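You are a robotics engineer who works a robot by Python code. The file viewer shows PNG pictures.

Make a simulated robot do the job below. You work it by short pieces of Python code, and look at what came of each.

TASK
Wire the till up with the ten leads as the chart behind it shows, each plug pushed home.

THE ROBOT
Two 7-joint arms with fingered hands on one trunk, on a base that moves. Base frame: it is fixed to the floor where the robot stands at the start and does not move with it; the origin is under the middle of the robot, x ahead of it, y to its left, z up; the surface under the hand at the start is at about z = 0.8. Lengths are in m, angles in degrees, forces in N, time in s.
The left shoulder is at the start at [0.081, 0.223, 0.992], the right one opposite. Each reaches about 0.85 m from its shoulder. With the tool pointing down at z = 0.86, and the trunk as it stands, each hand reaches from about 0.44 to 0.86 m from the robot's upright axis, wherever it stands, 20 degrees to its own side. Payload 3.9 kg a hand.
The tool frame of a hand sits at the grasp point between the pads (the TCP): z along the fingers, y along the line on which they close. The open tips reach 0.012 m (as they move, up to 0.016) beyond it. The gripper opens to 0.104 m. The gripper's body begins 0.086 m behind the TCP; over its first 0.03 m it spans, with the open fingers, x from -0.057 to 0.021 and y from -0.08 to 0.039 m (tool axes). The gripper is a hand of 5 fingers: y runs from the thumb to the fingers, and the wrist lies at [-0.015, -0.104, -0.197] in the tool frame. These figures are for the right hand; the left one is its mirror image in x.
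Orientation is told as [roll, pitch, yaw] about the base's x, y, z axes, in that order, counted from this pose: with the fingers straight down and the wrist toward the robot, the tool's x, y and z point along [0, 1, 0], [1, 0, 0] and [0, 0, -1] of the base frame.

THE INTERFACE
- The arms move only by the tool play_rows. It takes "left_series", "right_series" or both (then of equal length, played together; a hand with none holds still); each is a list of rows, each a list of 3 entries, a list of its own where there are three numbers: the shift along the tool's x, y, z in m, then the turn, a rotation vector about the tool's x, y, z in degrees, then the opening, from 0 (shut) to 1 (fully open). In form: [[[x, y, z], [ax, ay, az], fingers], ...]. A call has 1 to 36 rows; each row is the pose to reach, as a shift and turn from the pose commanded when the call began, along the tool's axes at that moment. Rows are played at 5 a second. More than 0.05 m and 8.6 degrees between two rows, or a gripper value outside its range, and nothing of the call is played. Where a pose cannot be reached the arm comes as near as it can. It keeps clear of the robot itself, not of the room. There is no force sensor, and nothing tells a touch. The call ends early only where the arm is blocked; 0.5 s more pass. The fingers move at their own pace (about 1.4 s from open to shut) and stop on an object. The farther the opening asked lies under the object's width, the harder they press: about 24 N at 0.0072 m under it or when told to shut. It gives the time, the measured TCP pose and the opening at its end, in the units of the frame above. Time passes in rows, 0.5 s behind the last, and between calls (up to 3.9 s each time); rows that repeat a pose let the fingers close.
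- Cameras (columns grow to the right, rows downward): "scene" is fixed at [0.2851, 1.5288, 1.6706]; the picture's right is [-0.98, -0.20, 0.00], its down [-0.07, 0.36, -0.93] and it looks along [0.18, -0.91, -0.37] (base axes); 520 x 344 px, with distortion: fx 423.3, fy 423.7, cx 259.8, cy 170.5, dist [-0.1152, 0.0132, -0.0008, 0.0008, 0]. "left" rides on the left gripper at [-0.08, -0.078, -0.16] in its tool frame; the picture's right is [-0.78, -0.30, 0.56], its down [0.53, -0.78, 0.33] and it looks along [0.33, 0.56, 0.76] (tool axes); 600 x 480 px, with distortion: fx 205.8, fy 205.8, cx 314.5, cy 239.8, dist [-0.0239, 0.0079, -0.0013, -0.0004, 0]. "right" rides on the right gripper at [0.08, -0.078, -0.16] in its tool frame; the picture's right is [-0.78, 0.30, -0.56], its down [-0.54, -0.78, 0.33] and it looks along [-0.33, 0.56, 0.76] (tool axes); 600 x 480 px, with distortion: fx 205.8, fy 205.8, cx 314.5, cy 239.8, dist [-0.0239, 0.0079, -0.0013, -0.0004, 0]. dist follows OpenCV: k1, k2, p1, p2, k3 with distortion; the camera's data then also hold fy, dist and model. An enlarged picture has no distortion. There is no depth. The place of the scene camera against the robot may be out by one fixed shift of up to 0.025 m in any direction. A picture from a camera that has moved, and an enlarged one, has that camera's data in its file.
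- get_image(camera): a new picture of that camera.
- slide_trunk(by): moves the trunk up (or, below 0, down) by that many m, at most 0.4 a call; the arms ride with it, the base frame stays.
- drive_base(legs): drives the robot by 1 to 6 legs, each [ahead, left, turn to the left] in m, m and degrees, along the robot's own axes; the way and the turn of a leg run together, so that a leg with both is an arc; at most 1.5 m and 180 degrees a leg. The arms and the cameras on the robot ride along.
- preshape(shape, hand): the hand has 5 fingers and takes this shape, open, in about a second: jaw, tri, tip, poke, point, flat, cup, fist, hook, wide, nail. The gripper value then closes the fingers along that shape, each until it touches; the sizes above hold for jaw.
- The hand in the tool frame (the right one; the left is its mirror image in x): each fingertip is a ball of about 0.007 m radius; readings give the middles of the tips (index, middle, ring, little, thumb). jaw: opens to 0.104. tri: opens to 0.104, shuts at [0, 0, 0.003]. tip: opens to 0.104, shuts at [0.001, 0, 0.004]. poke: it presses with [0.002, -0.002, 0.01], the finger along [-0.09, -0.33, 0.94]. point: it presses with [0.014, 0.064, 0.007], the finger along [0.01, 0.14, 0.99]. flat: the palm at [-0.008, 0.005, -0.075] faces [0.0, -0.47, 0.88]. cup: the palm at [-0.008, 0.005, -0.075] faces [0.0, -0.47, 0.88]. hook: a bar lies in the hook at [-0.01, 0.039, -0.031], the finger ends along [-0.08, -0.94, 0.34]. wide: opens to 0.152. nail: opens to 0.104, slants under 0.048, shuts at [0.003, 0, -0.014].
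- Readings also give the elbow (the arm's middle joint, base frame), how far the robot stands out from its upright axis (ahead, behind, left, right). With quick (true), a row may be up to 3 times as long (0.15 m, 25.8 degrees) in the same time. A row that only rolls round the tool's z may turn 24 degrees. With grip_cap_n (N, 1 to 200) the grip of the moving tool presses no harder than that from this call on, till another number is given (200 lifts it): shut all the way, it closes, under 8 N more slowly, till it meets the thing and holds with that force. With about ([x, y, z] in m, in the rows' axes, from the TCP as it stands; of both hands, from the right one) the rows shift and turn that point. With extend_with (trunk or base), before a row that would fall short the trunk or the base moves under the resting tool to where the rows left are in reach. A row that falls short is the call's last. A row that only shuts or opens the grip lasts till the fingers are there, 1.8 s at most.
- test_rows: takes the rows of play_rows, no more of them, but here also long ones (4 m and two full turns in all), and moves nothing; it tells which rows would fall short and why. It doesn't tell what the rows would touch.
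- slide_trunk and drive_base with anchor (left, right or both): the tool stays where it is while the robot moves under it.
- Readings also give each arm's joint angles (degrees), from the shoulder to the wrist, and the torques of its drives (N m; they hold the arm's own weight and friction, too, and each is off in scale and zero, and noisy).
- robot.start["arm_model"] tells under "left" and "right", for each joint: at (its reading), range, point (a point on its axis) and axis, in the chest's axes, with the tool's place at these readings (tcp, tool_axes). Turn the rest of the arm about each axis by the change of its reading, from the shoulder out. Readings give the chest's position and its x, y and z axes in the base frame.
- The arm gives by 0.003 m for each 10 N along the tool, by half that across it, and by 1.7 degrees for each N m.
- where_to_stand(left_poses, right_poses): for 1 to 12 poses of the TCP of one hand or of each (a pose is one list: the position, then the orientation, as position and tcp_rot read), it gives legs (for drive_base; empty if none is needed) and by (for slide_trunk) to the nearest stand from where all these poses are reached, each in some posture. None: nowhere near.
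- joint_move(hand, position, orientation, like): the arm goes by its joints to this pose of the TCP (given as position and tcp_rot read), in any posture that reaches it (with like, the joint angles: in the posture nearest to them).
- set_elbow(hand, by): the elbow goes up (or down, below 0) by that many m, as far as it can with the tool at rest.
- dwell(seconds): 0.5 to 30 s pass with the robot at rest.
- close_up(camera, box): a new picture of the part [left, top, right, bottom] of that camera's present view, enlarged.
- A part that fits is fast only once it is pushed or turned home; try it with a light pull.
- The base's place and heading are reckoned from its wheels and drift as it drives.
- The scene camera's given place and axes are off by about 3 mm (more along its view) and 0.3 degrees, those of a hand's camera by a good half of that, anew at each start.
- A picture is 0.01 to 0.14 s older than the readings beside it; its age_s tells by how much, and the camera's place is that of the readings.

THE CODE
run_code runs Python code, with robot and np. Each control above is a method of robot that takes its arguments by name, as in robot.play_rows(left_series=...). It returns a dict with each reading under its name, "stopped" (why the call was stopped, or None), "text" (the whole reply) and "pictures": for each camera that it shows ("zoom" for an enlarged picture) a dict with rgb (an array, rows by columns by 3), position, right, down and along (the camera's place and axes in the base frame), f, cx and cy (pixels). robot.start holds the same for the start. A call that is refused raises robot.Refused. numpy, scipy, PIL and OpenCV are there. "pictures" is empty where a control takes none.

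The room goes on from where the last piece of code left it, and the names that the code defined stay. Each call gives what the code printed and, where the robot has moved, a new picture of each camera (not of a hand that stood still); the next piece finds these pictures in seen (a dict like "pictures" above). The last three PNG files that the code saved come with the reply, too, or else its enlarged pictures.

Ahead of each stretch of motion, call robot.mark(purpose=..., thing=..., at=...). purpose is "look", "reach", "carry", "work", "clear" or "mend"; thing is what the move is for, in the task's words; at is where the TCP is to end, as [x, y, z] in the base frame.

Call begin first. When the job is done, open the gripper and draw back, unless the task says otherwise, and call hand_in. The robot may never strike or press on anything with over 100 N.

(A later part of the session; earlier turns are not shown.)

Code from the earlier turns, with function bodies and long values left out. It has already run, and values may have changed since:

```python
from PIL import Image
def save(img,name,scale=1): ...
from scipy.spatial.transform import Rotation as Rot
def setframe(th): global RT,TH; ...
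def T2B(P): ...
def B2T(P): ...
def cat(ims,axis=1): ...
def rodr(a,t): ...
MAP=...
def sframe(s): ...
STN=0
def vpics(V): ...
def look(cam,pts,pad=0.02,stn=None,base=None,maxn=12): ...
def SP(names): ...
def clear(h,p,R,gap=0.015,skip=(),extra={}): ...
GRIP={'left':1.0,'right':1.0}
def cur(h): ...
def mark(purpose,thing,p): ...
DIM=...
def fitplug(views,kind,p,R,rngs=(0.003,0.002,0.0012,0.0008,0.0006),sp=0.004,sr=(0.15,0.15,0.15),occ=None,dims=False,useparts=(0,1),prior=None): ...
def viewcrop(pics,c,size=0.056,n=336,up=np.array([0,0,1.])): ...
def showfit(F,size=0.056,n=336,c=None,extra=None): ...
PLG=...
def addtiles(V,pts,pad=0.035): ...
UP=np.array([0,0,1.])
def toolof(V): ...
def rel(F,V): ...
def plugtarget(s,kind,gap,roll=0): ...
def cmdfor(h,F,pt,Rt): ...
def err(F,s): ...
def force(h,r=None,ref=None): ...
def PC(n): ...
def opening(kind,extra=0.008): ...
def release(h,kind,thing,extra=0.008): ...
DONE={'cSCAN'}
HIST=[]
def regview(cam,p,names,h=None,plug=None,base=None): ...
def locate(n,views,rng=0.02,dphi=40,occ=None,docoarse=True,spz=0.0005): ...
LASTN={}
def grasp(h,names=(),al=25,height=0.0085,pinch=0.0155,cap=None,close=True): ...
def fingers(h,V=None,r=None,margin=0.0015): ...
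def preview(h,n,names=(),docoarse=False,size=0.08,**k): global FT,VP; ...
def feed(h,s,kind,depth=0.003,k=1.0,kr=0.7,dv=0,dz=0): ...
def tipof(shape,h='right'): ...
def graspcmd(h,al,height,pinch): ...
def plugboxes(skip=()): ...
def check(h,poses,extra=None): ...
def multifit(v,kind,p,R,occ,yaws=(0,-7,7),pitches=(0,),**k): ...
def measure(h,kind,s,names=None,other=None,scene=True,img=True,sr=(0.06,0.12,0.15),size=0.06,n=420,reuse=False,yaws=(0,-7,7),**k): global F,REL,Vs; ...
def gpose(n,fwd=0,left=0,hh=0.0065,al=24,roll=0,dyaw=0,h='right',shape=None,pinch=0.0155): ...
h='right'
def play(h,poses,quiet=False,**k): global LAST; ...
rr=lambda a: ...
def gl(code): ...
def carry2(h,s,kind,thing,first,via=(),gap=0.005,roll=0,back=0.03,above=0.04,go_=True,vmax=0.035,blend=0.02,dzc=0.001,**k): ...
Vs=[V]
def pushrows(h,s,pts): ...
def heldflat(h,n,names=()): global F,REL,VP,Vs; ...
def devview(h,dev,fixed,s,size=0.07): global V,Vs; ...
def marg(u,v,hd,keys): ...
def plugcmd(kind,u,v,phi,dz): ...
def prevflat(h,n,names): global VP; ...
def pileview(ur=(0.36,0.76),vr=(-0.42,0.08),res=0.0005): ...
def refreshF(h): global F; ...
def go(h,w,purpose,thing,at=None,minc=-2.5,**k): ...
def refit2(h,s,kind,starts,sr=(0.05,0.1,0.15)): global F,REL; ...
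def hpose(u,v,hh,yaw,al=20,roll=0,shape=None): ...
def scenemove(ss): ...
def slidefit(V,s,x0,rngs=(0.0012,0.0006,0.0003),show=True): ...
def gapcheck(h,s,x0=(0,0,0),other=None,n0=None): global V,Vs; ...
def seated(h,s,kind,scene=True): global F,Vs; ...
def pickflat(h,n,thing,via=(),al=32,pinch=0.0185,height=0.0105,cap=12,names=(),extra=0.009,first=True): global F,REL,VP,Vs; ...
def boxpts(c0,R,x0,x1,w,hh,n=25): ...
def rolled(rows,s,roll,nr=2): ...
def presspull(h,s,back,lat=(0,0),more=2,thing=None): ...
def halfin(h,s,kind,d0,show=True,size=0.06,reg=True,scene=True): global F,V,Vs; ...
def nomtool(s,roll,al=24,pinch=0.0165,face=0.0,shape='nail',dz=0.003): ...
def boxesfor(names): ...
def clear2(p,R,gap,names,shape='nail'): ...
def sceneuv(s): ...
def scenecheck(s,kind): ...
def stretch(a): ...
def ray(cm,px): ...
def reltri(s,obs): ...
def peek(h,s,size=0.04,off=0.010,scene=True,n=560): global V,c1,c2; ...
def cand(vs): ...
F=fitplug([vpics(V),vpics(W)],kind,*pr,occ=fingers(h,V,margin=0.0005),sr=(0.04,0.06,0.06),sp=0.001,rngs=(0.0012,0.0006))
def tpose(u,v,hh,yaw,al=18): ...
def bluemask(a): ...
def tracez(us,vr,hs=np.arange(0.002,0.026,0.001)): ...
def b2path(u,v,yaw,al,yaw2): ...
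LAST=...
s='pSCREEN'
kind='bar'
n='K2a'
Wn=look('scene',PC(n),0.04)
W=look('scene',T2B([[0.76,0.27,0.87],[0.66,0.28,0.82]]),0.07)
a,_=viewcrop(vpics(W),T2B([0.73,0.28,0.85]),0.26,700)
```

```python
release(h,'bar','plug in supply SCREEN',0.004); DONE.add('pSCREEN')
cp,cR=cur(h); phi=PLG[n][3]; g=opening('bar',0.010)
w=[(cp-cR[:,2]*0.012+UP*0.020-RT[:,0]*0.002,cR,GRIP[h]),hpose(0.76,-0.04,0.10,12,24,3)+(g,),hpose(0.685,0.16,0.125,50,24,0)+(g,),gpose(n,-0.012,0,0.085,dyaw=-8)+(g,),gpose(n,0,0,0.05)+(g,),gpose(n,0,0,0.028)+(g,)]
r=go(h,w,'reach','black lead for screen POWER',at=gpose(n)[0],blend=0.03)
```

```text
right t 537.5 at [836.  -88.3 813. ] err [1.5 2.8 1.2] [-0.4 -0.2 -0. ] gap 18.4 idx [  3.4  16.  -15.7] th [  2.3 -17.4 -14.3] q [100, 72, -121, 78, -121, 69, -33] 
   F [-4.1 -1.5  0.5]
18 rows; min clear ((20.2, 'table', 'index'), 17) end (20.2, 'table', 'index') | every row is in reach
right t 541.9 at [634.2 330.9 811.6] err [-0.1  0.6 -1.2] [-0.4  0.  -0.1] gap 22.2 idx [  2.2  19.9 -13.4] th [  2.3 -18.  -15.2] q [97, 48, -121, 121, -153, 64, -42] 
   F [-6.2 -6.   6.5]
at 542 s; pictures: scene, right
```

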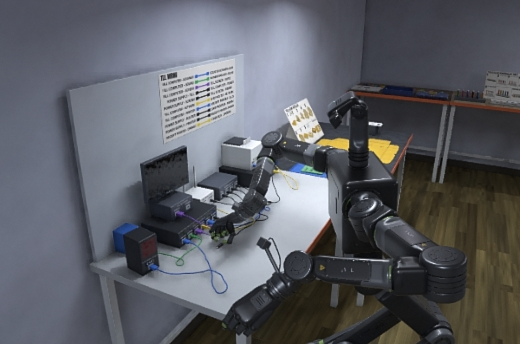

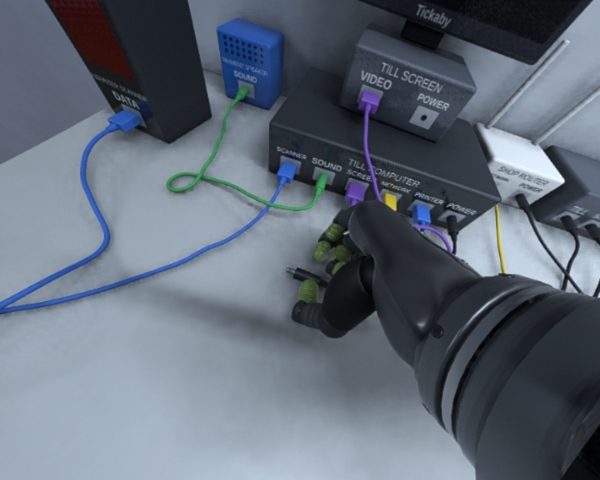

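```python
if r is True:
    a=preview(h,n,['sPOW']); print(LAST['right_fingertips'],LAST['right_finger_gap']); save(a,'a.png')
    tg,R_=graspcmd(h,24,0.0064,0.0175); print((B2T(tg)*1000).round(1))
```

```text
['sPOW'] [ 0.6  1.  -0. ]
K2a score 1.00 centre [635.1 331.  803.9] ypr [84.2 -0.7  0.1] [(176, 0.03)]
[[0.0022, 0.0199, -0.0134], [-0.0078, -0.0043, -0.0474], [-0.0247, -0.0074, -0.055], [-0.0372, -0.0079, -0.0617], [0.0023, -0.018, -0.0152]] 0.0222
[634.2 330.1 793.7]
at 542 s; pictures: a.png
```

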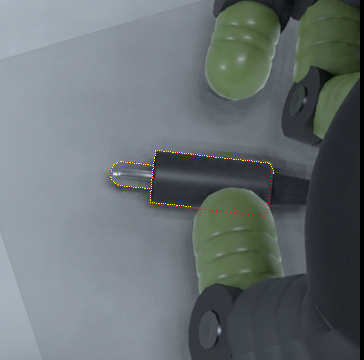

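```python
save(grasp(h,['sPOW'],al=24,height=0.0058,pinch=0.0175,cap=8),'a.png'); print(LAST['right_fingertips'],LAST['right_finger_gap'])
s='sPOW'
for roll in(-5,0,5):
    pt,Rp=plugtarget(s,'bar',-0.0095-0.012,roll); p_,R_=cmdfor(h,F,pt,Rp); print(roll,clear(h,p_,R_,0.012,extra=plugboxes(),skip=('stand',))[:4])
poses=carry2(h,s,'bar','x',first=[(0,0,0.012),(0,0,0.05)],via=[(0.675,0.29,0.905,0.5)],gap=0.005,roll=0,above=0.022,back=0.045,vmax=0.03,blend=0.02,go_=False)
```

```text
move [ -0.1  -0.1 -19.7]
right t 543.5 at [634.7 330.4 793.2] err [0.5 0.2 0.1] [-0.4  0.   0.2] gap 10.8 idx [  3.7   9.7 -12.9] th [  3.  -14.3 -15.2] q [95, 47, -123, 119, -156, 64, -39] 
   F [-4.2 -4.6  2.5]
  dF [ 2.1  1.4 -4.2]
bar [634.9 344.4 803.9] ypr [86.1 -0.3 -0. ] sd [0.18 0.08 0.4 ] [0.6 0.6 0.3] [(146, 0.04)] [25.6 11.9 11.9  9.5  5.4  5.4]
  in hand [16.3 -0.5 -4.1] tool z 793.7
[[0.0037, 0.0097, -0.0129], [-0.0078, -0.0043, -0.0474], [-0.0247, -0.0074, -0.055], [-0.0372, -0.0079, -0.0617], [0.003, -0.0143, -0.0152]] 0.0108
-5 [(10.4, 'plug_sVID', 'thumb'), (12.7, 'mon', 'cam'), (14.4, 'comp', 'thumb'), (21.1, 'boot_sVID', 'thumb')]
0 [(12.5, 'plug_sVID', 'thumb'), (12.7, 'mon', 'cam'), (14.3, 'comp', 'index'), (24.0, 'boot_sVID', 'thumb')]
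5 [(12.7, 'mon', 'cam'), (13.2, 'comp', 'index'), (14.2, 'plug_sVID', 'thumb'), (26.6, 'boot_sVID', 'thumb')]
20 rows; min clear ((14.2, 'plug_sVID', 'thumb'), 19) end (14.2, 'plug_sVID', 'thumb') | every row is in reach
at 544 s; pictures: scene, right, a.png
```

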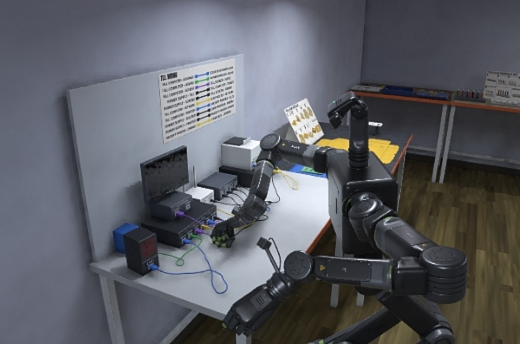

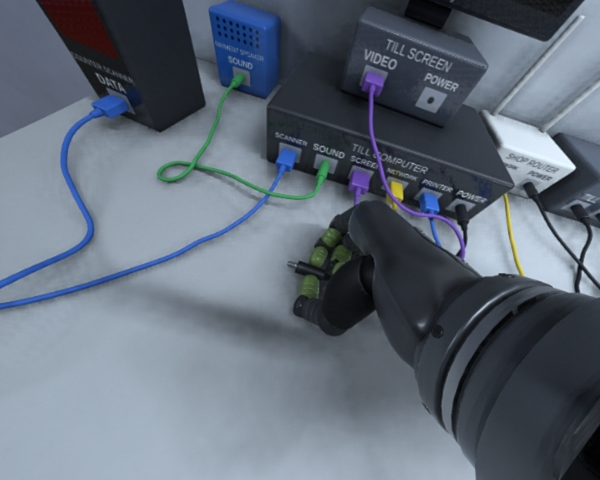

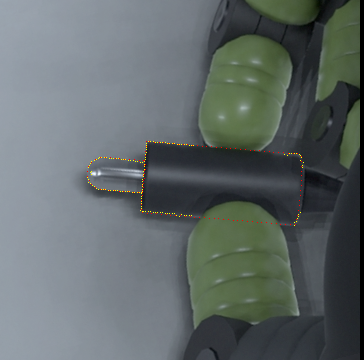

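```python
r=carry2(h,s,'bar','black lead to screen POWER',first=[(0,0,0.012),(-0.015,0,0.07)],via=[(0.675,0.275,0.91,0.55)],gap=0.005,roll=0,above=0.020,back=0.045,vmax=0.03,blend=0.02,grip_cap_n=11); print(r is True)
```

```text
20 rows; min clear ((14.2, 'plug_sVID', 'thumb'), 19) end (14.2, 'plug_sVID', 'thumb') | every row is in reach
right t 548.7 at [807.6 252.5 883.1] err [0.8 0.8 0.2] [-0.3 -0.1  0. ] gap 6.2 idx [  4.    8.8 -12.7] th [  1.9 -12.9 -15.1] q [100, 24, -116, 65, -107, 101, -11] 
   F [-2.1  1.1  1.8]
True
at 549 s; pictures: scene, right
```

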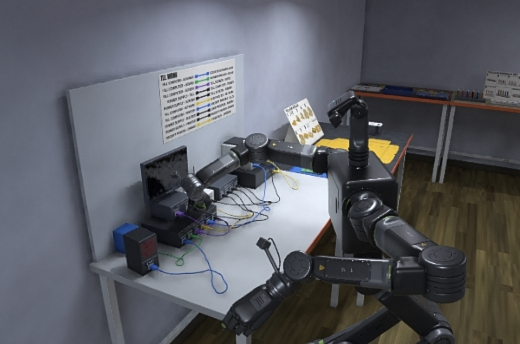

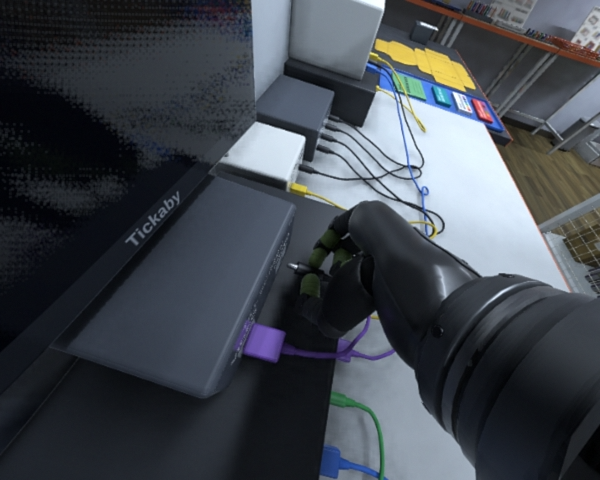

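```python
if r is True:
    e=measure(h,kind,s,names=['sPOW'],n=520); RFREE=LAST
    W,im=pileview((0.44,0.86),(-0.2,0.62),0.0007); save(im,'b.png')
```

```text
own ['sPOW'] [0.5, 2.8, -1.4] [-0.0, 0.0, 0.02] (64, 0.017)
  vs sPOW tip [-6.45  1.4  -2.7 ] face -15.8 ypr [ 3.  -8.1 -0.7] sd [0.08 0.33 0.71] [0.6 1.2 0.6] [(126, 0.06)]
  scene [0.6, 0.7, -0.9] (7, 0.041)
  vs sPOW tip [-6.48  1.49 -2.51] face -15.9 ypr [ 3.1 -8.3 -0.7] sd [0.06 0.25 0.51] [0.6 1.1 0.5] [(137, 0.07), (26, 0.38)]
  in hand [15.9 -0.8 -2.1] actual-cmd [-0.8  0.9 -2.5]
at 553 s; pictures: a.png, b.png
```

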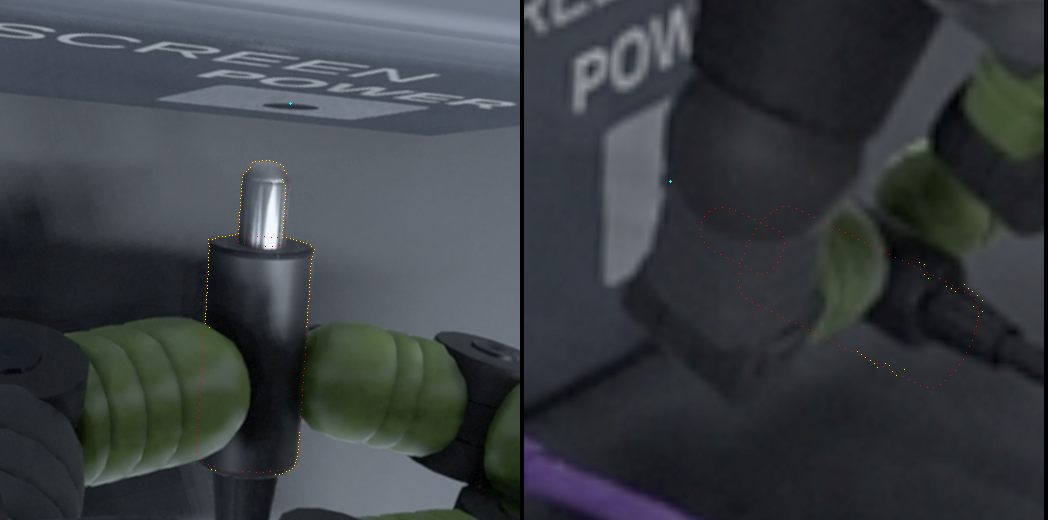

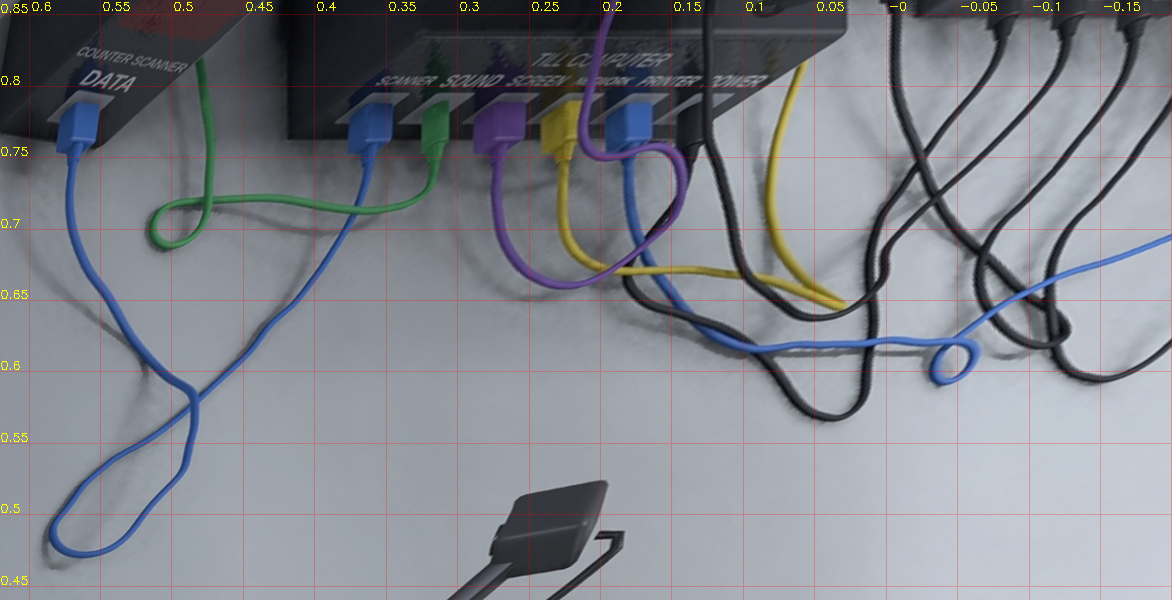

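```python
V,W=Vs[:2]; c,Rs=sframe(s); n_own=V['n'].copy(); C_=vpics(V)[0]['position']; dr=(C_-c)/np.linalg.norm(C_-c); F0=F; res=[]
for sh in(0.002,0.003,0.004,0.005):
    V['n']=n_own.copy(); V['n'][:3]+=dr*sh
    G=multifit(vpics(V),kind,F0['p']+dr*sh,F0['R'],fingers(h,V),yaws=(0,),pitches=(0,-4,-8),sr=(0.06,0.2,0.15),sp=0.002); print(sh,'own',end=''); err(G,s)
    G=fitplug([vpics(V),vpics(W)],kind,G['p'],G['R'],occ=fingers(h,V,margin=0.0005),sr=(0.06,0.2,0.15),sp=0.002,rngs=(0.002,0.0012,0.0006)); print('   both',end=''); err(G,s); res.append((G,V['n'].copy()))
G,nn_=res[1]; V['n']=nn_.copy()
save(showfit(G,0.06,600,c=G['p']-G['R'][:,0]*0.006,extra=SP([s])),'a.png'); print((B2T(nn_[:3])*1000).round(1))
```

```text
0.002 own  vs sPOW tip [-6.65  2.12 -1.28] face -16.0 ypr [ 3.  -8.1 -0.8] sd [0.08 0.34 0.72] [0.6 1.2 0.6] [(125, 0.06)]
   both  vs sPOW tip [-6.64  2.08 -1.34] face -16.0 ypr [ 3.  -8.1 -0.9] sd [0.06 0.26 0.53] [0.6 1.2 0.5] [(137, 0.06), (33, 0.67)]
0.003 own  vs sPOW tip [-6.76  2.55 -0.39] face -16.1 ypr [ 3.  -8.1 -0.8] sd [0.08 0.34 0.72] [0.6 1.2 0.6] [(125, 0.06)]
   both  vs sPOW tip [-6.72  3.63  2.11] face -16.2 ypr [ 1.5 -5.8 -0.8] sd [0.05 0.17 0.36] [0.6 1.  0.5] [(137, 0.12), (43, 0.17)]
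0.004 own  vs sPOW tip [-6.87  2.99  0.51] face -16.3 ypr [ 3.  -8.1 -0.8] sd [0.08 0.34 0.72] [0.6 1.2 0.6] [(125, 0.06)]
   both  vs sPOW tip [-6.94  4.16  3.18] face -16.3 ypr [ 2.4 -7.6 -0.9] sd [0.04 0.18 0.36] [0.6 1.  0.5] [(137, 0.1), (42, 0.19)]
0.005 own  vs sPOW tip [-6.97  3.42  1.4 ] face -16.4 ypr [ 3.  -8.1 -0.8] sd [0.08 0.34 0.72] [0.6 1.2 0.6] [(125, 0.06)]
   both  vs sPOW tip [-7.11  4.52  3.89] face -16.5 ypr [ 2.9 -8.6 -1. ] sd [0.04 0.18 0.37] [0.6 1.  0.5] [(137, 0.1), (42, 0.17)]
[-0.5  4.2  1.2]
at 553 s; pictures: a.png
```

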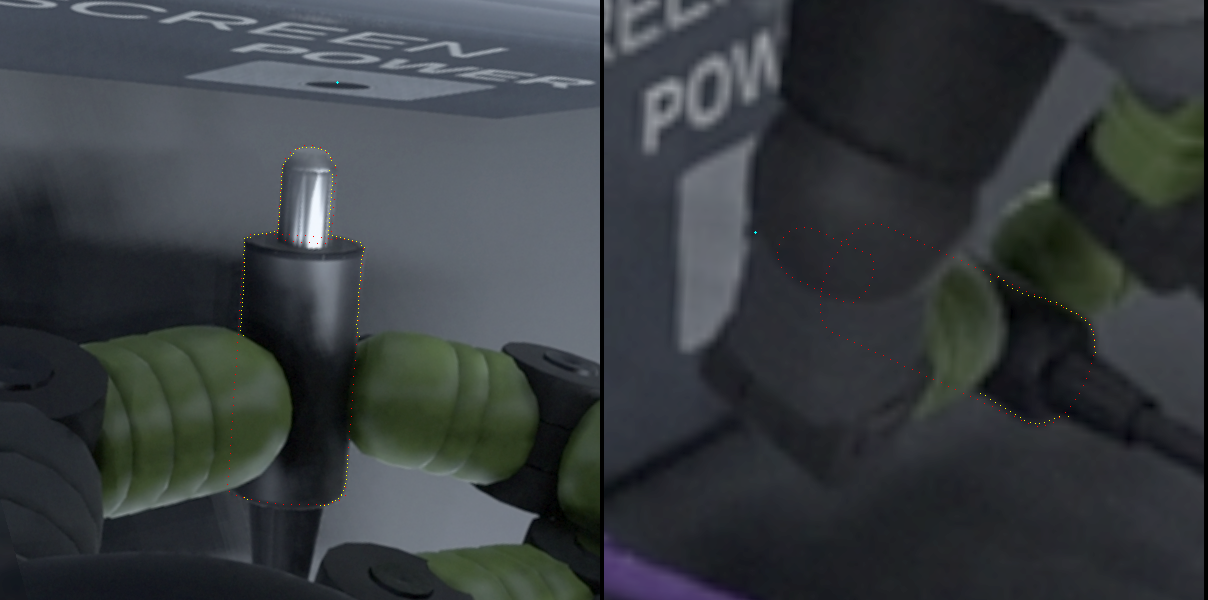

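```python
G,nn_=res[2]; V['n']=nn_.copy(); LASTN[h]=(STN,nn_.copy())
R_=Rs@Rot.from_euler('ZYX',[2.8,-8.4,0],degrees=True).as_matrix(); tip=c+Rs@np.array([-7.0,4.35,3.6])*1e-3
F={**G,'p':tip-R_[:,0]*DIM[kind][3],'R':R_}; err(F,s); REL=rel(F,V)
rows=feed(h,s,kind,depth=0.0045,kr=0.35); t=check(h,rows)
p_,R_,_=rows[-1]; print(clear(h,p_+Rs[:,0]*0.009+UP*0.003,R_,0.012,extra=plugboxes())[:4])
if 'every row' in t['text']:
    mark('work','push the black plug home in screen POWER',rows[-1][0]+Rs[:,0]*0.01); play(h,rows); print(force(h,LAST,RFREE)[0])
```

```text
vs sPOW tip [-7.    4.35  3.6 ] face -16.4 ypr [ 2.8 -8.4 -0. ] sd [0.04 0.18 0.36] [0.6 1.  0.5] [(137, 0.1), (42, 0.19)]
5 rows; min clear ((11.3, 'stand', 'thumb'), 4) end (11.3, 'stand', 'thumb') | every row is in reach
[(2.3, 'stand', 'thumb'), (8.0, 'mon', 'cam'), (16.1, 'comp', 'index'), (16.7, 'plug_sVID', 'thumb')]
right t 558.1 at [816.  247.7 880.2] err [-1.4  0.6 -0.2] [-0.1 -0.1  0.1] gap 5.6 idx [  4.    8.8 -12.7] th [  2.5 -12.9 -15.3] q [99, 23, -115, 59, -105, 101, -16] 
   F [1.1 0.4 2.4]
[ 2.9 -0.8  0.6]
at 558 s; pictures: scene, right
```

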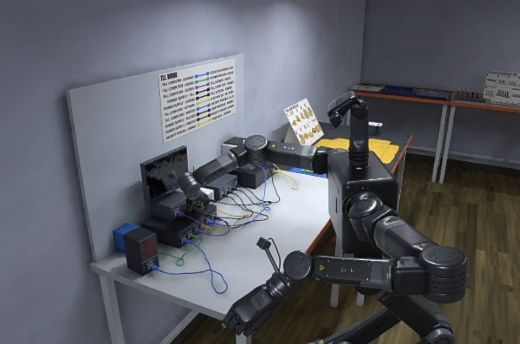

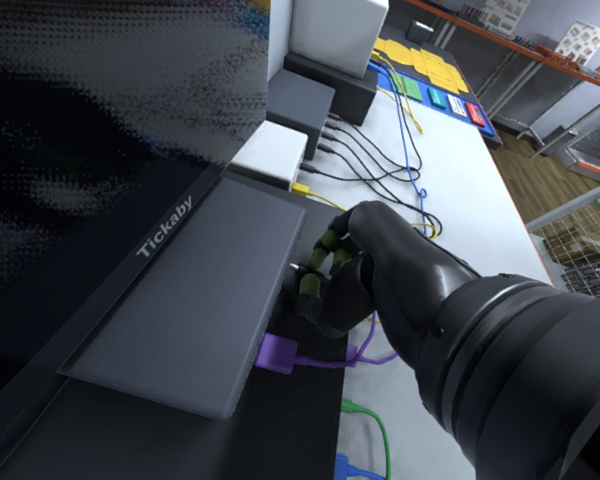

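```python
peek(h,s,size=0.05,off=0.015)
```

```text
at 558 s; pictures: a.png
```

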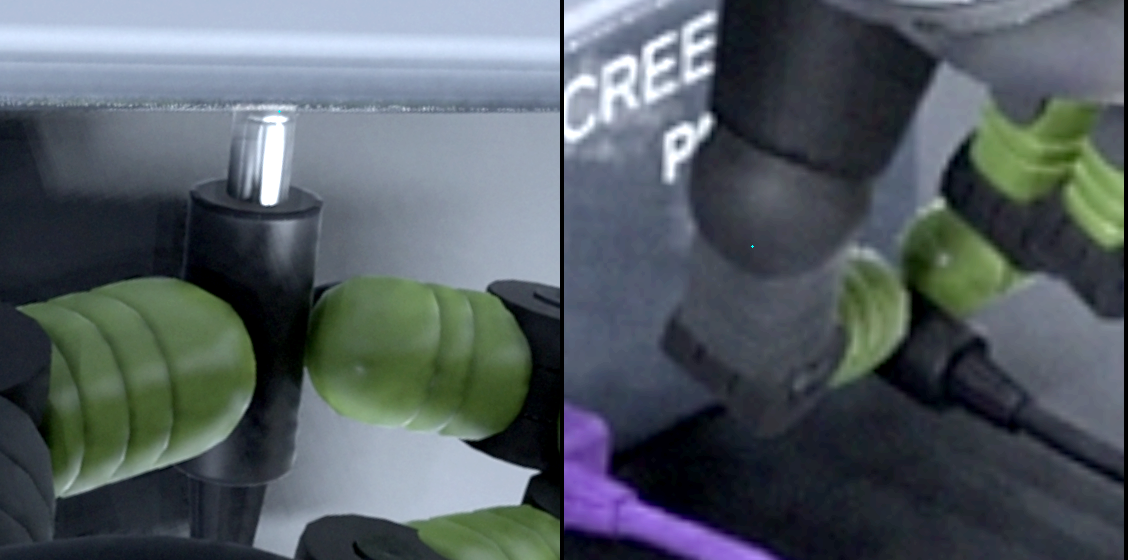

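```python
W=look('scene',c-Rs[:,0]*0.02,0.03); W['n']=HIST[-1][3][1]['n'].copy(); addtiles(V,np.array([c-Rs[:,0]*0.02,c-Rs[:,0]*0.035]),0.02)
occ=fingers(h,V,margin=0.0005); res2=[]
for pt in(-10,-14,-18):
  for dz in(-1.5,1.5,4):
    R_=Rs@Rot.from_euler('ZYX',[2,pt,0],degrees=True).as_matrix(); tip=c+Rs@np.array([1.0,1.0+0.45*dz,dz])*1e-3
    G=fitplug([vpics(V),vpics(W)],kind,tip-R_[:,0]*0.0095,R_,occ=occ,sr=(0.06,0.15,0.15),sp=0.003,rngs=(0.002,0.0012,0.0006),useparts=(0,)); print(pt,dz,end=''); err(G,s); res2.append(G)
G=max(res2,key=lambda G:sum(x[0]/(0.05+x[1]) for x in G['st'])); err(G,s)
tp,tR=toolof(V); T_=np.array(LAST[h+'_fingertips']); print([(Rs.T@(tp+tR@T_[i]-c)*1000).round(1) for i in(0,4)], (Rs.T@(vpics(V)[0]['position']-c)*1000).round(0))
save(showfit(G,0.06,600,c=c-Rs[:,0]*0.016,extra=SP([s])),'a.png')
```

```text
-10 -1.5  vs sPOW tip [ 2.61  0.17 -1.97] face -6.8 ypr [-5.2 -3.7  0.8] sd [0.08 0.19 0.38] [0.6 1.  0.5] [(89, 0.05), (44, 0.38)]
-10 1.5  vs sPOW tip [ 1.6   2.28 -0.48] face -7.7 ypr [  3.8 -10.5  -0.3] sd [0.07 0.35 0.67] [0.6 2.  1.2] [(68, 0.09), (47, 0.38)]
-10 4  vs sPOW tip [ 2.16  0.44 -3.09] face -7.2 ypr [-6.5  5.8  0.3] sd [0.26 0.22 0.63] [0.6 1.8 1. ] [(75, 0.13), (40, 0.38)]
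-14 -1.5  vs sPOW tip [ 2.65  0.09 -2.03] face -6.8 ypr [-5.5 -3.3  1.1] sd [0.08 0.19 0.38] [0.6 1.  0.6] [(90, 0.06), (44, 0.34)]
-14 1.5  vs sPOW tip [ 2.65  0.2  -1.86] face -6.8 ypr [-5.4 -3.5  1.1] sd [0.08 0.19 0.38] [0.6 1.  0.5] [(90, 0.06), (45, 0.33)]
-14 4  vs sPOW tip [ 2.64  0.27 -1.67] face -6.8 ypr [-5.4 -3.6  1.1] sd [0.08 0.2  0.4 ] [0.6 1.  0.6] [(89, 0.07), (45, 0.39)]
-18 -1.5  vs sPOW tip [ 1.31 -0.07 -2.71] face -7.9 ypr [  0.7 -15.1   0.4] sd [0.09 0.35 0.69] [0.6 1.8 0.9] [(89, 0.04), (38, 0.52)]
-18 1.5  vs sPOW tip [ 2.65  0.19 -1.86] face -6.8 ypr [-5.3 -3.6  1.4] sd [0.08 0.19 0.38] [0.6 1.  0.6] [(90, 0.07), (44, 0.34)]
-18 4  vs sPOW tip [ 2.65  0.26 -1.72] face -6.8 ypr [-5.3 -3.8  1.4] sd [0.08 0.19 0.38] [0.6 1.  0.6] [(90, 0.07), (42, 0.32)]
  vs sPOW tip [ 1.31 -0.07 -2.71] face -7.9 ypr [  0.7 -15.1   0.4] sd [0.09 0.35 0.69] [0.6 1.8 0.9] [(89, 0.04), (38, 0.52)]
[array([-21.8,  -8.9,   1.7]), array([-23.1,  12.9,   3.5])] [ -1.  81. 170.]
at 558 s; pictures: a.png
```

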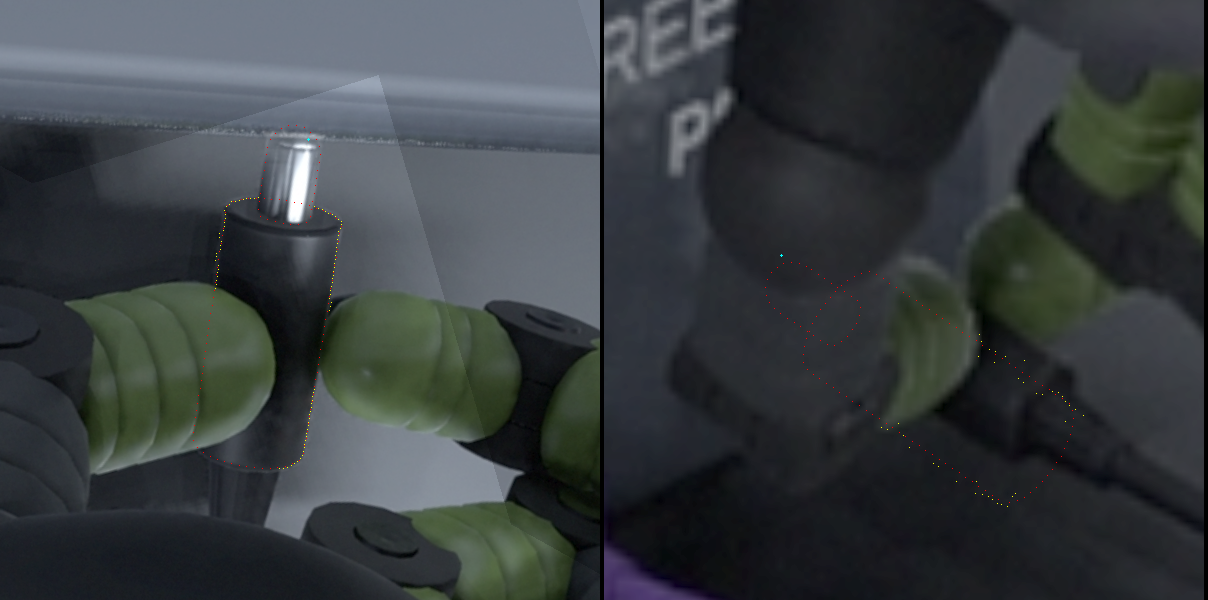

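```python
n_keep=V['n'].copy(); C_=vpics(V)[0]['position']; dr=(C_-c)/np.linalg.norm(C_-c); G0=G; res3=[]
for sh in(0.004,0.0055,0.007,0.0085):
    V['n']=n_keep.copy(); V['n'][:3]+=dr*sh
    G=fitplug([vpics(V),vpics(W)],kind,G0['p']+dr*sh,G0['R'],occ=fingers(h,V,margin=0.0005),sr=(0.06,0.1,0.1),sp=0.003,rngs=(0.0015,0.001,0.0006),useparts=(0,)); print(sh,end=''); err(G,s); res3.append((G,V['n'].copy()))
G,nn_=max(res3,key=lambda x:sum(y[0]/(0.05+y[1]) for y in x[0]['st'])); V['n']=nn_.copy()
a=showfit(G,0.06,560,c=c-Rs[:,0]*0.016,extra=SP([s])); V['n']=n_keep.copy(); save(a,'a.png')
Wo=HIST[-1][3][1]; cc=c+UP*0.018+Rs[:,1]*0.015
b0,_=viewcrop(vpics(Wo),cc,0.05,400); b1,_=viewcrop(vpics(W),cc,0.05,400); save(cat([b0,b1]),'b.png')
```

```text
0.004  vs sPOW tip [2.   1.73 1.2 ] face -7.4 ypr [-2.3 -9.5  1. ] sd [0.07 0.28 0.53] [0.6 1.5 0.8] [(90, 0.09), (45, 0.34)]
0.0055  vs sPOW tip [1.39 3.21 4.09] face -7.8 ypr [  0.5 -14.9   0.4] sd [0.07 0.34 0.63] [0.6 1.8 1. ] [(89, 0.06), (41, 0.26)]
0.007  vs sPOW tip [1.33 3.17 4.02] face -7.9 ypr [  0.4 -14.6   0.4] sd [0.06 0.33 0.61] [0.6 1.7 0.9] [(90, 0.05), (44, 0.32)]
0.0085  vs sPOW tip [1.3  3.11 3.89] face -7.9 ypr [  0.4 -14.3   0.4] sd [0.06 0.31 0.57] [0.6 1.7 0.9] [(91, 0.04), (54, 0.36)]
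at 558 s; pictures: a.png, b.png
```

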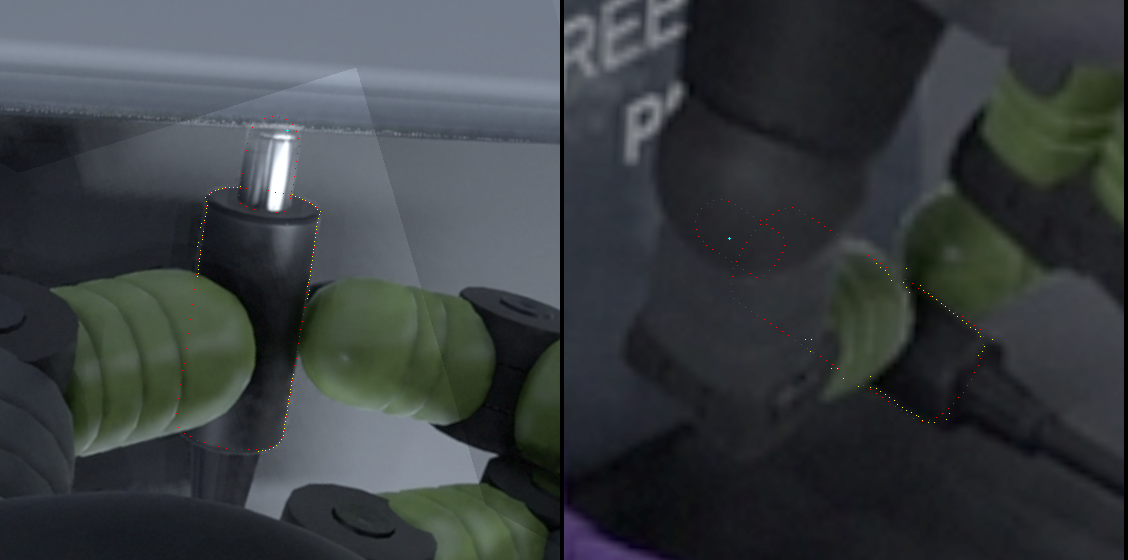

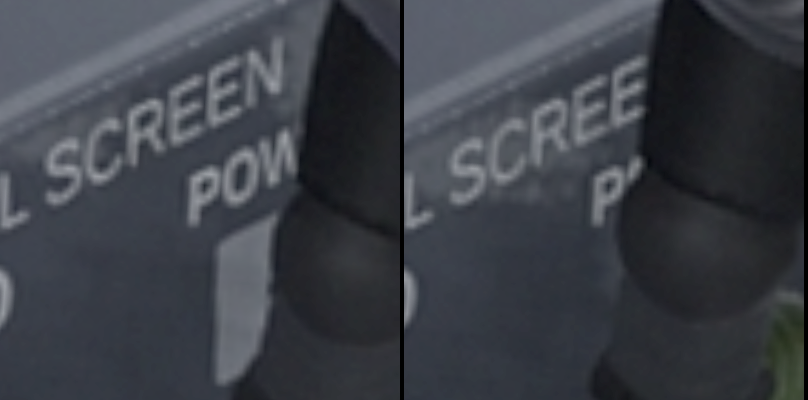

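```python
play(h,pushrows(h,s,[[0,0,1.8],[0.1,0,4.0],[0.3,0,5.8],[0.5,0,6.6]])); print(force(h,LAST,RFREE)[0])
```

```text
right t 559.5 at [816.9 247.3 887.6] err [-1.   0.3  0.6] [-0.1 -0.1  0.1] gap 5.8 idx [  4.3   9.6 -14. ] th [  2.5 -12.9 -15.3] q [100, 23, -115, 58, -105, 101, -16] 
   F [-0.1  1.2  1.9]
[1.7 0.  0.2]
at 559 s; pictures: scene, right
```

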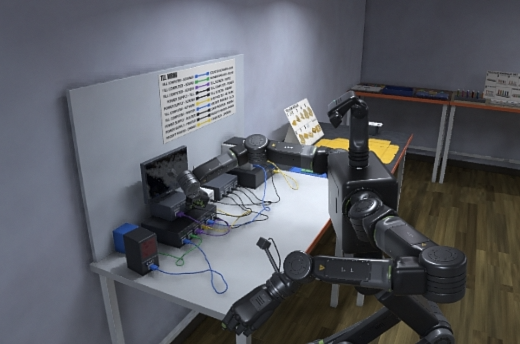

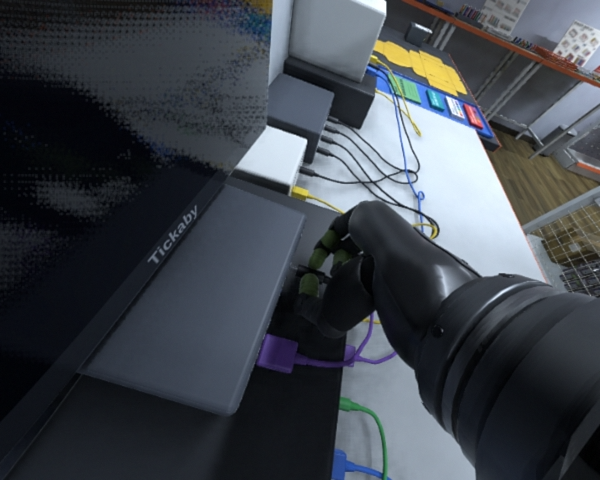

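```python
peek(h,s,size=0.05,off=0.015)
```

```text
at 559 s; pictures: a.png
```

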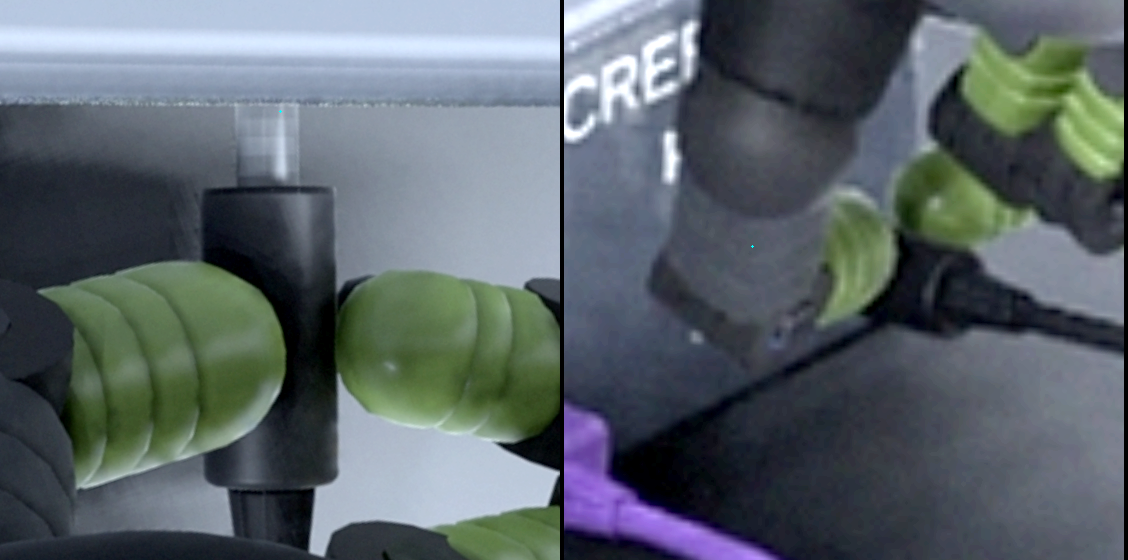

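```python
def fit2(h,s,kind,d0,Wn,dzs=(0,2,4),shs=(0,0.004),pts_=(0,)):
    global F,V
    c,Rs=sframe(s); V,_=regview(h,np.array([c-Rs[:,0]*0.018,c-Rs[:,0]*0.035,c]),[]); W=look('scene',c-Rs[:,0]*0.022,0.03); W['n']=Wn.copy()
    n0=V['n'].copy(); dr=vpics(V)[0]['position']-c; dr/=np.linalg.norm(dr); out=[]
    for sh in shs:
        V['n']=n0.copy(); V['n'][:3]+=dr*sh; occ=fingers(h,V,margin=0.0005)
        for dz in dzs:
          for pt in pts_:
            R_=Rs@Rot.from_euler('ZYX',[0,pt,0],degrees=True).as_matrix(); p_=c+Rs@np.array([d0,1.0+0.47*dz,dz])*1e-3
            G=fitplug([vpics(V),vpics(W)],kind,p_,R_,occ=occ,sr=(0.06,0.1,0.1),sp=0.003,rngs=(0.0015,0.001,0.0006),useparts=(0,)); print(sh,dz,pt,end=''); err(G,s); out.append((G,V['n'].copy()))
    G,nn=max(out,key=lambda x:sum(y[0]/(0.05+y[1]) for y in x[0]['st'])); print('best',end=''); err(G,s); F=G; V['n']=n0
    save(showfit(G,0.055,560,c=c-Rs[:,0]*0.017,extra=SP([s])),'a.png')
Wn_=HIST[-1][3][1]['n'].copy(); fit2(h,s,kind,-7.5,Wn_)
```

```text
0 0 0  vs sPOW tip [2.49 2.16 1.63] face -7.0 ypr [ 1.8 -1.9 -0.1] sd [0.07 0.14 0.3 ] [0.6 1.  0.5] [(111, 0.06), (32, 0.34)]
0 2 0  vs sPOW tip [2.75 2.54 2.34] face -6.7 ypr [ 0.7  0.6 -0.1] sd [0.07 0.13 0.27] [0.6 0.8 0.4] [(110, 0.05), (34, 0.46)]
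0 4 0  vs sPOW tip [2.72 2.62 2.45] face -6.7 ypr [-1.2  4.4 -0.1] sd [0.21 0.2  0.51] [0.6 1.3 0.7] [(125, 0.05), (47, 0.5)]
0.004 0 0  vs sPOW tip [2.03 3.16 3.72] face -7.4 ypr [ 3.6 -5.3 -0.2] sd [0.09 0.2  0.39] [0.6 1.4 0.7] [(111, 0.05), (44, 0.43)]
0.004 2 0  vs sPOW tip [2.35 3.63 4.8 ] face -7.1 ypr [ 2.3 -2.9 -0.1] sd [0.07 0.15 0.32] [0.6 1.  0.5] [(112, 0.06), (42, 0.62)]
0.004 4 0  vs sPOW tip [2.66 4.03 5.62] face -6.8 ypr [ 1.1 -0.3 -0.1] sd [0.06 0.13 0.27] [0.6 0.7 0.4] [(111, 0.05), (50, 0.43)]
best  vs sPOW tip [2.72 2.62 2.45] face -6.7 ypr [-1.2  4.4 -0.1] sd [0.21 0.2  0.51] [0.6 1.3 0.7] [(125, 0.05), (47, 0.5)]
at 559 s; pictures: a.png
```

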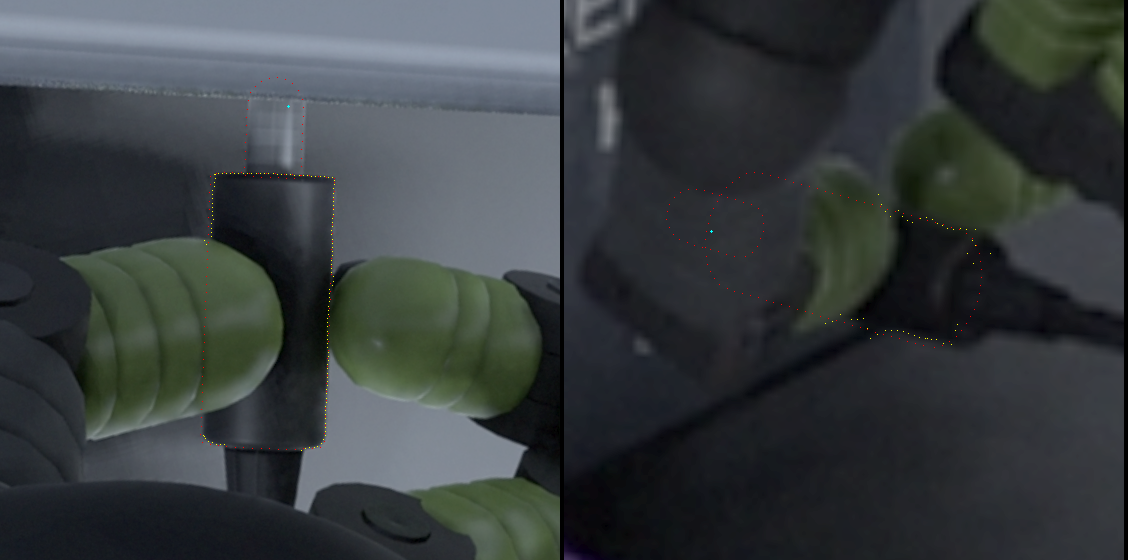

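```python
play(h,pushrows(h,s,[[1.3,-0.2,-0.3],[2.6,-0.5,-1.0],[3.6,-0.7,-1.8]])); print(force(h,LAST,RFREE)[0])
```

```text
right t 560.4 at [820.8 247.9 884.7] err [-0.7  1.8 -0.5] [-0.1 -0.1  0.2] gap 5.8 idx [  5.    9.3 -14.8] th [  2.4 -13.3 -15.5] q [99, 23, -115, 58, -105, 101, -17] 
   F [3.8 0.1 1.5]
[ 5.6 -1.1 -0.2]
at 560 s; pictures: scene
```

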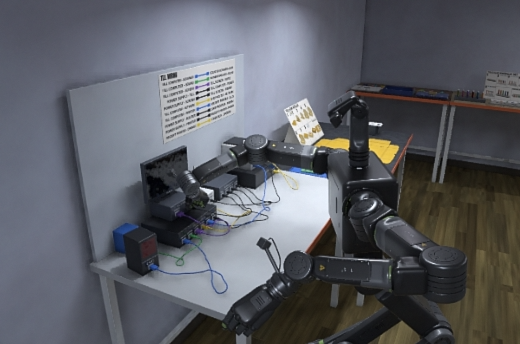

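```python
fit2(h,s,kind,-5.5,Wn_,dzs=(0,1.5),shs=(0,),pts_=(0,4)); a=np.array(Image.open('a.png')) if 'Image' in globals() else None
peek(h,s,size=0.05,off=0.015)
if a is not None: save(a,'b.png')
```

```text
0 0 0  vs sPOW tip [3.36 1.95 0.1 ] face -6.1 ypr [ 0.6  1.9 -0.1] sd [0.07 0.12 0.25] [0.6 0.7 0.4] [(112, 0.05), (37, 0.38)]
0 0 4  vs sPOW tip [ 2.41  0.74 -2.3 ] face -6.9 ypr [-3.8 10.8 -0.6] sd [0.2  0.14 0.37] [0.6 1.2 0.6] [(120, 0.09), (55, 0.39)]
0 1.5 0  vs sPOW tip [3.59 2.42 1.  ] face -5.9 ypr [-0.6  4.5 -0.1] sd [0.06 0.12 0.24] [0.6 0.6 0.3] [(111, 0.04), (47, 0.4)]
0 1.5 4  vs sPOW tip [ 2.4   0.74 -2.32] face -6.9 ypr [-3.9 10.9 -0.6] sd [0.21 0.15 0.4 ] [0.6 1.2 0.6] [(120, 0.09), (54, 0.4)]
best  vs sPOW tip [3.59 2.42 1.  ] face -5.9 ypr [-0.6  4.5 -0.1] sd [0.06 0.12 0.24] [0.6 0.6 0.3] [(111, 0.04), (47, 0.4)]
at 560 s; pictures: a.png, b.png
```

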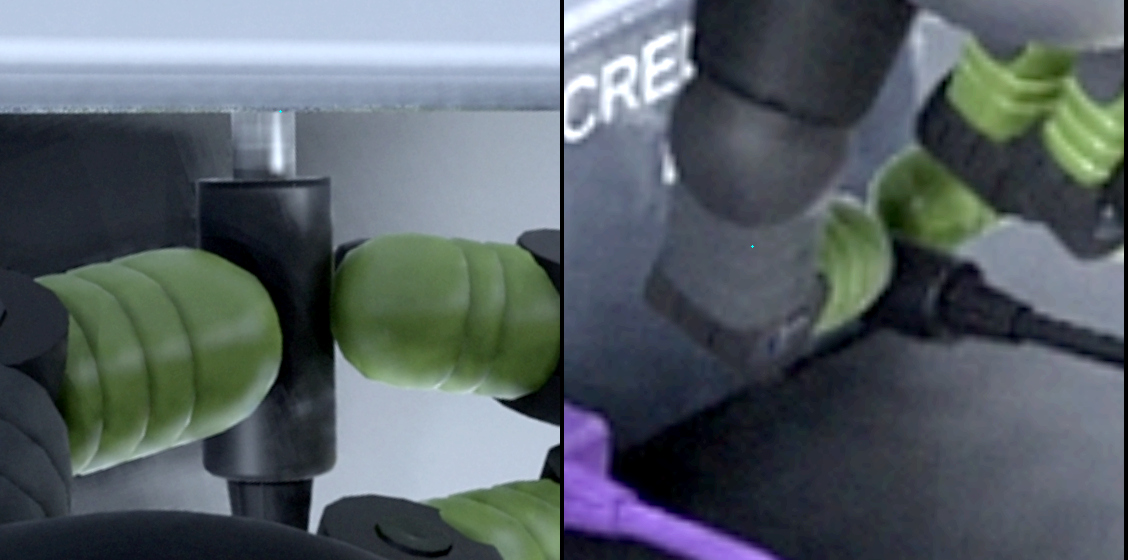

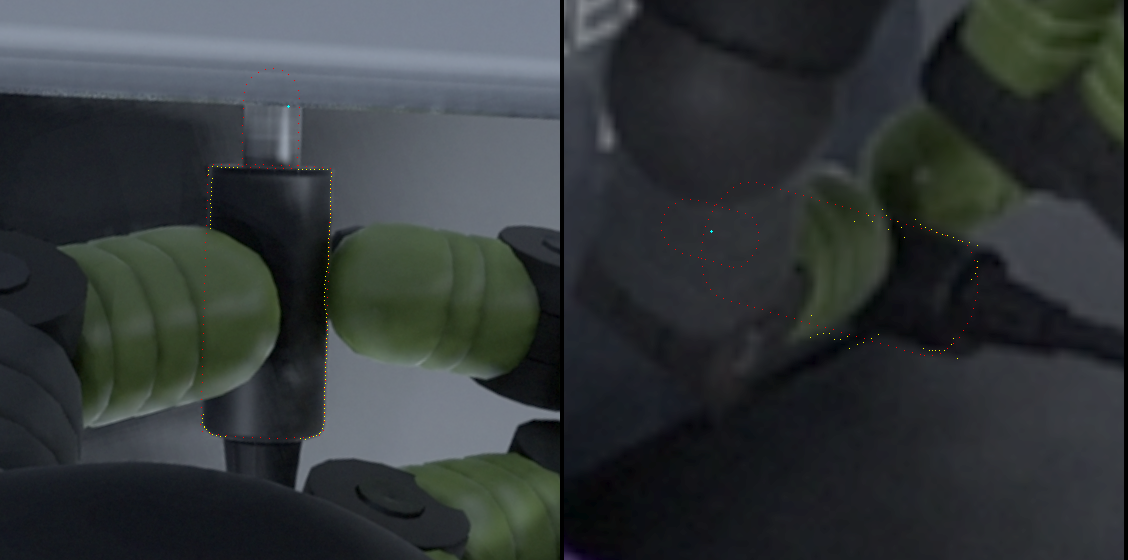

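```python
cp,cR=cur(h); piv=cp+cR@tipof('nail'); D=rodr(Rs[:,1],np.radians(-3.5))
print('camera shift',(Rs.T@((D@cR-cR)@np.array([0.08,-0.078,-0.145]))*1000).round(1))
def rp(f,d): Df=rodr(Rs[:,1],np.radians(-3.5*f)); return (piv+Df@(cp-piv)+Rs@np.array(d)*1e-3,Df@cR,0)
print(clear(h,*rp(1,[11,2.5,-2])[:2],0.012,extra=plugboxes(),skip=('stand',))[:3])
play(h,[rp(0.5,[0,0,-0.7]),rp(1,[0,0,-1.3])],quiet=True)
play(h,[rp(1,[0.3,0.2,-1.3]),rp(1,[1.0,0.5,-1.3]),rp(1,[13.5,3.0,-1.8]),rp(1,[13.5,3.0,-1.8])],grip_cap_n=200); print(force(h,LAST,RFREE)[0])
```

```text
camera shift [-10.    0.    1.3]
[(12.9, 'mon', 'cam'), (14.9, 'plug_sVID', 'thumb'), (15.8, 'comp', 'index')]
right t 562.3 at [831.  247.9 885.9] err [-4.9 -0.4  2.3] [-0.2  0.2 -0.2] gap 4.7 idx [  2.5   9.1 -13.6] th [  2.  -12.1 -15.2] q [99, 22, -116, 55, -107, 99, -16] 
   F [11.2  2.3  0.6]
[13.   1.1 -1. ]
at 562 s; pictures: scene, right
```

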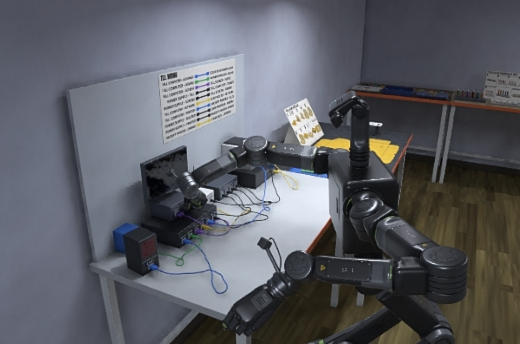

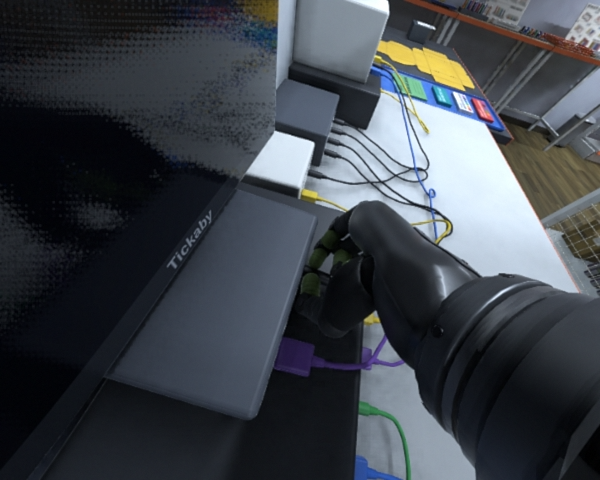

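```python
peek(h,s,size=0.055,off=0.010)
W=look('scene',c,0.05); cc=c+UP*0.012+Rs[:,1]*0.04
b0,_=viewcrop(vpics(Wo),cc,0.10,500); W['n']=Wn_.copy(); b1,_=viewcrop(vpics(W),cc,0.10,500); save(cat([b0,b1]),'b.png')
```

```text
at 562 s; pictures: a.png, b.png
```

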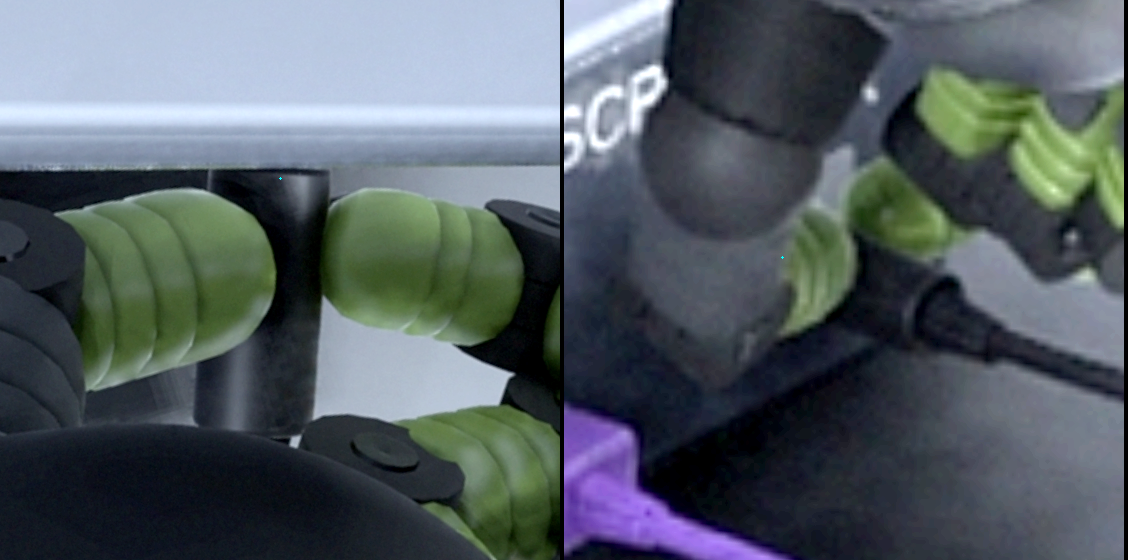

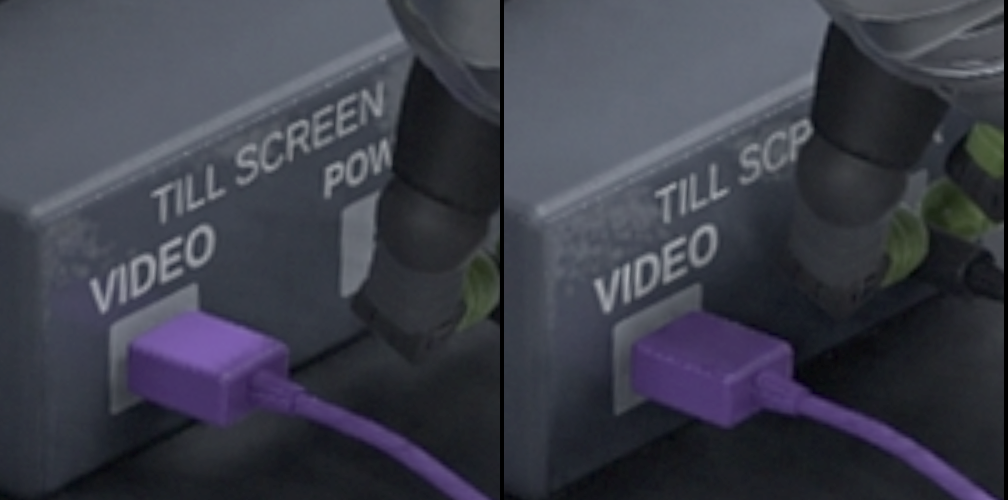

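```python
presspull(h,s,9.0,(-2.5,0.8),0,'screen POWER')
```

```text
right t 563.1 at [830.4 247.7 884.3] err [ 3.6  1.4 -0.1] [-0.2 -0.  -0.1] gap 4.4 idx [  4.    9.1 -13.1] th [  3.3 -11.6 -15.4] q [99, 23, -116, 58, -107, 100, -14] 
   F [-5.3  0.3  1.7]
[-3.4 -0.8  0.1]
at 563 s; pictures: scene
```

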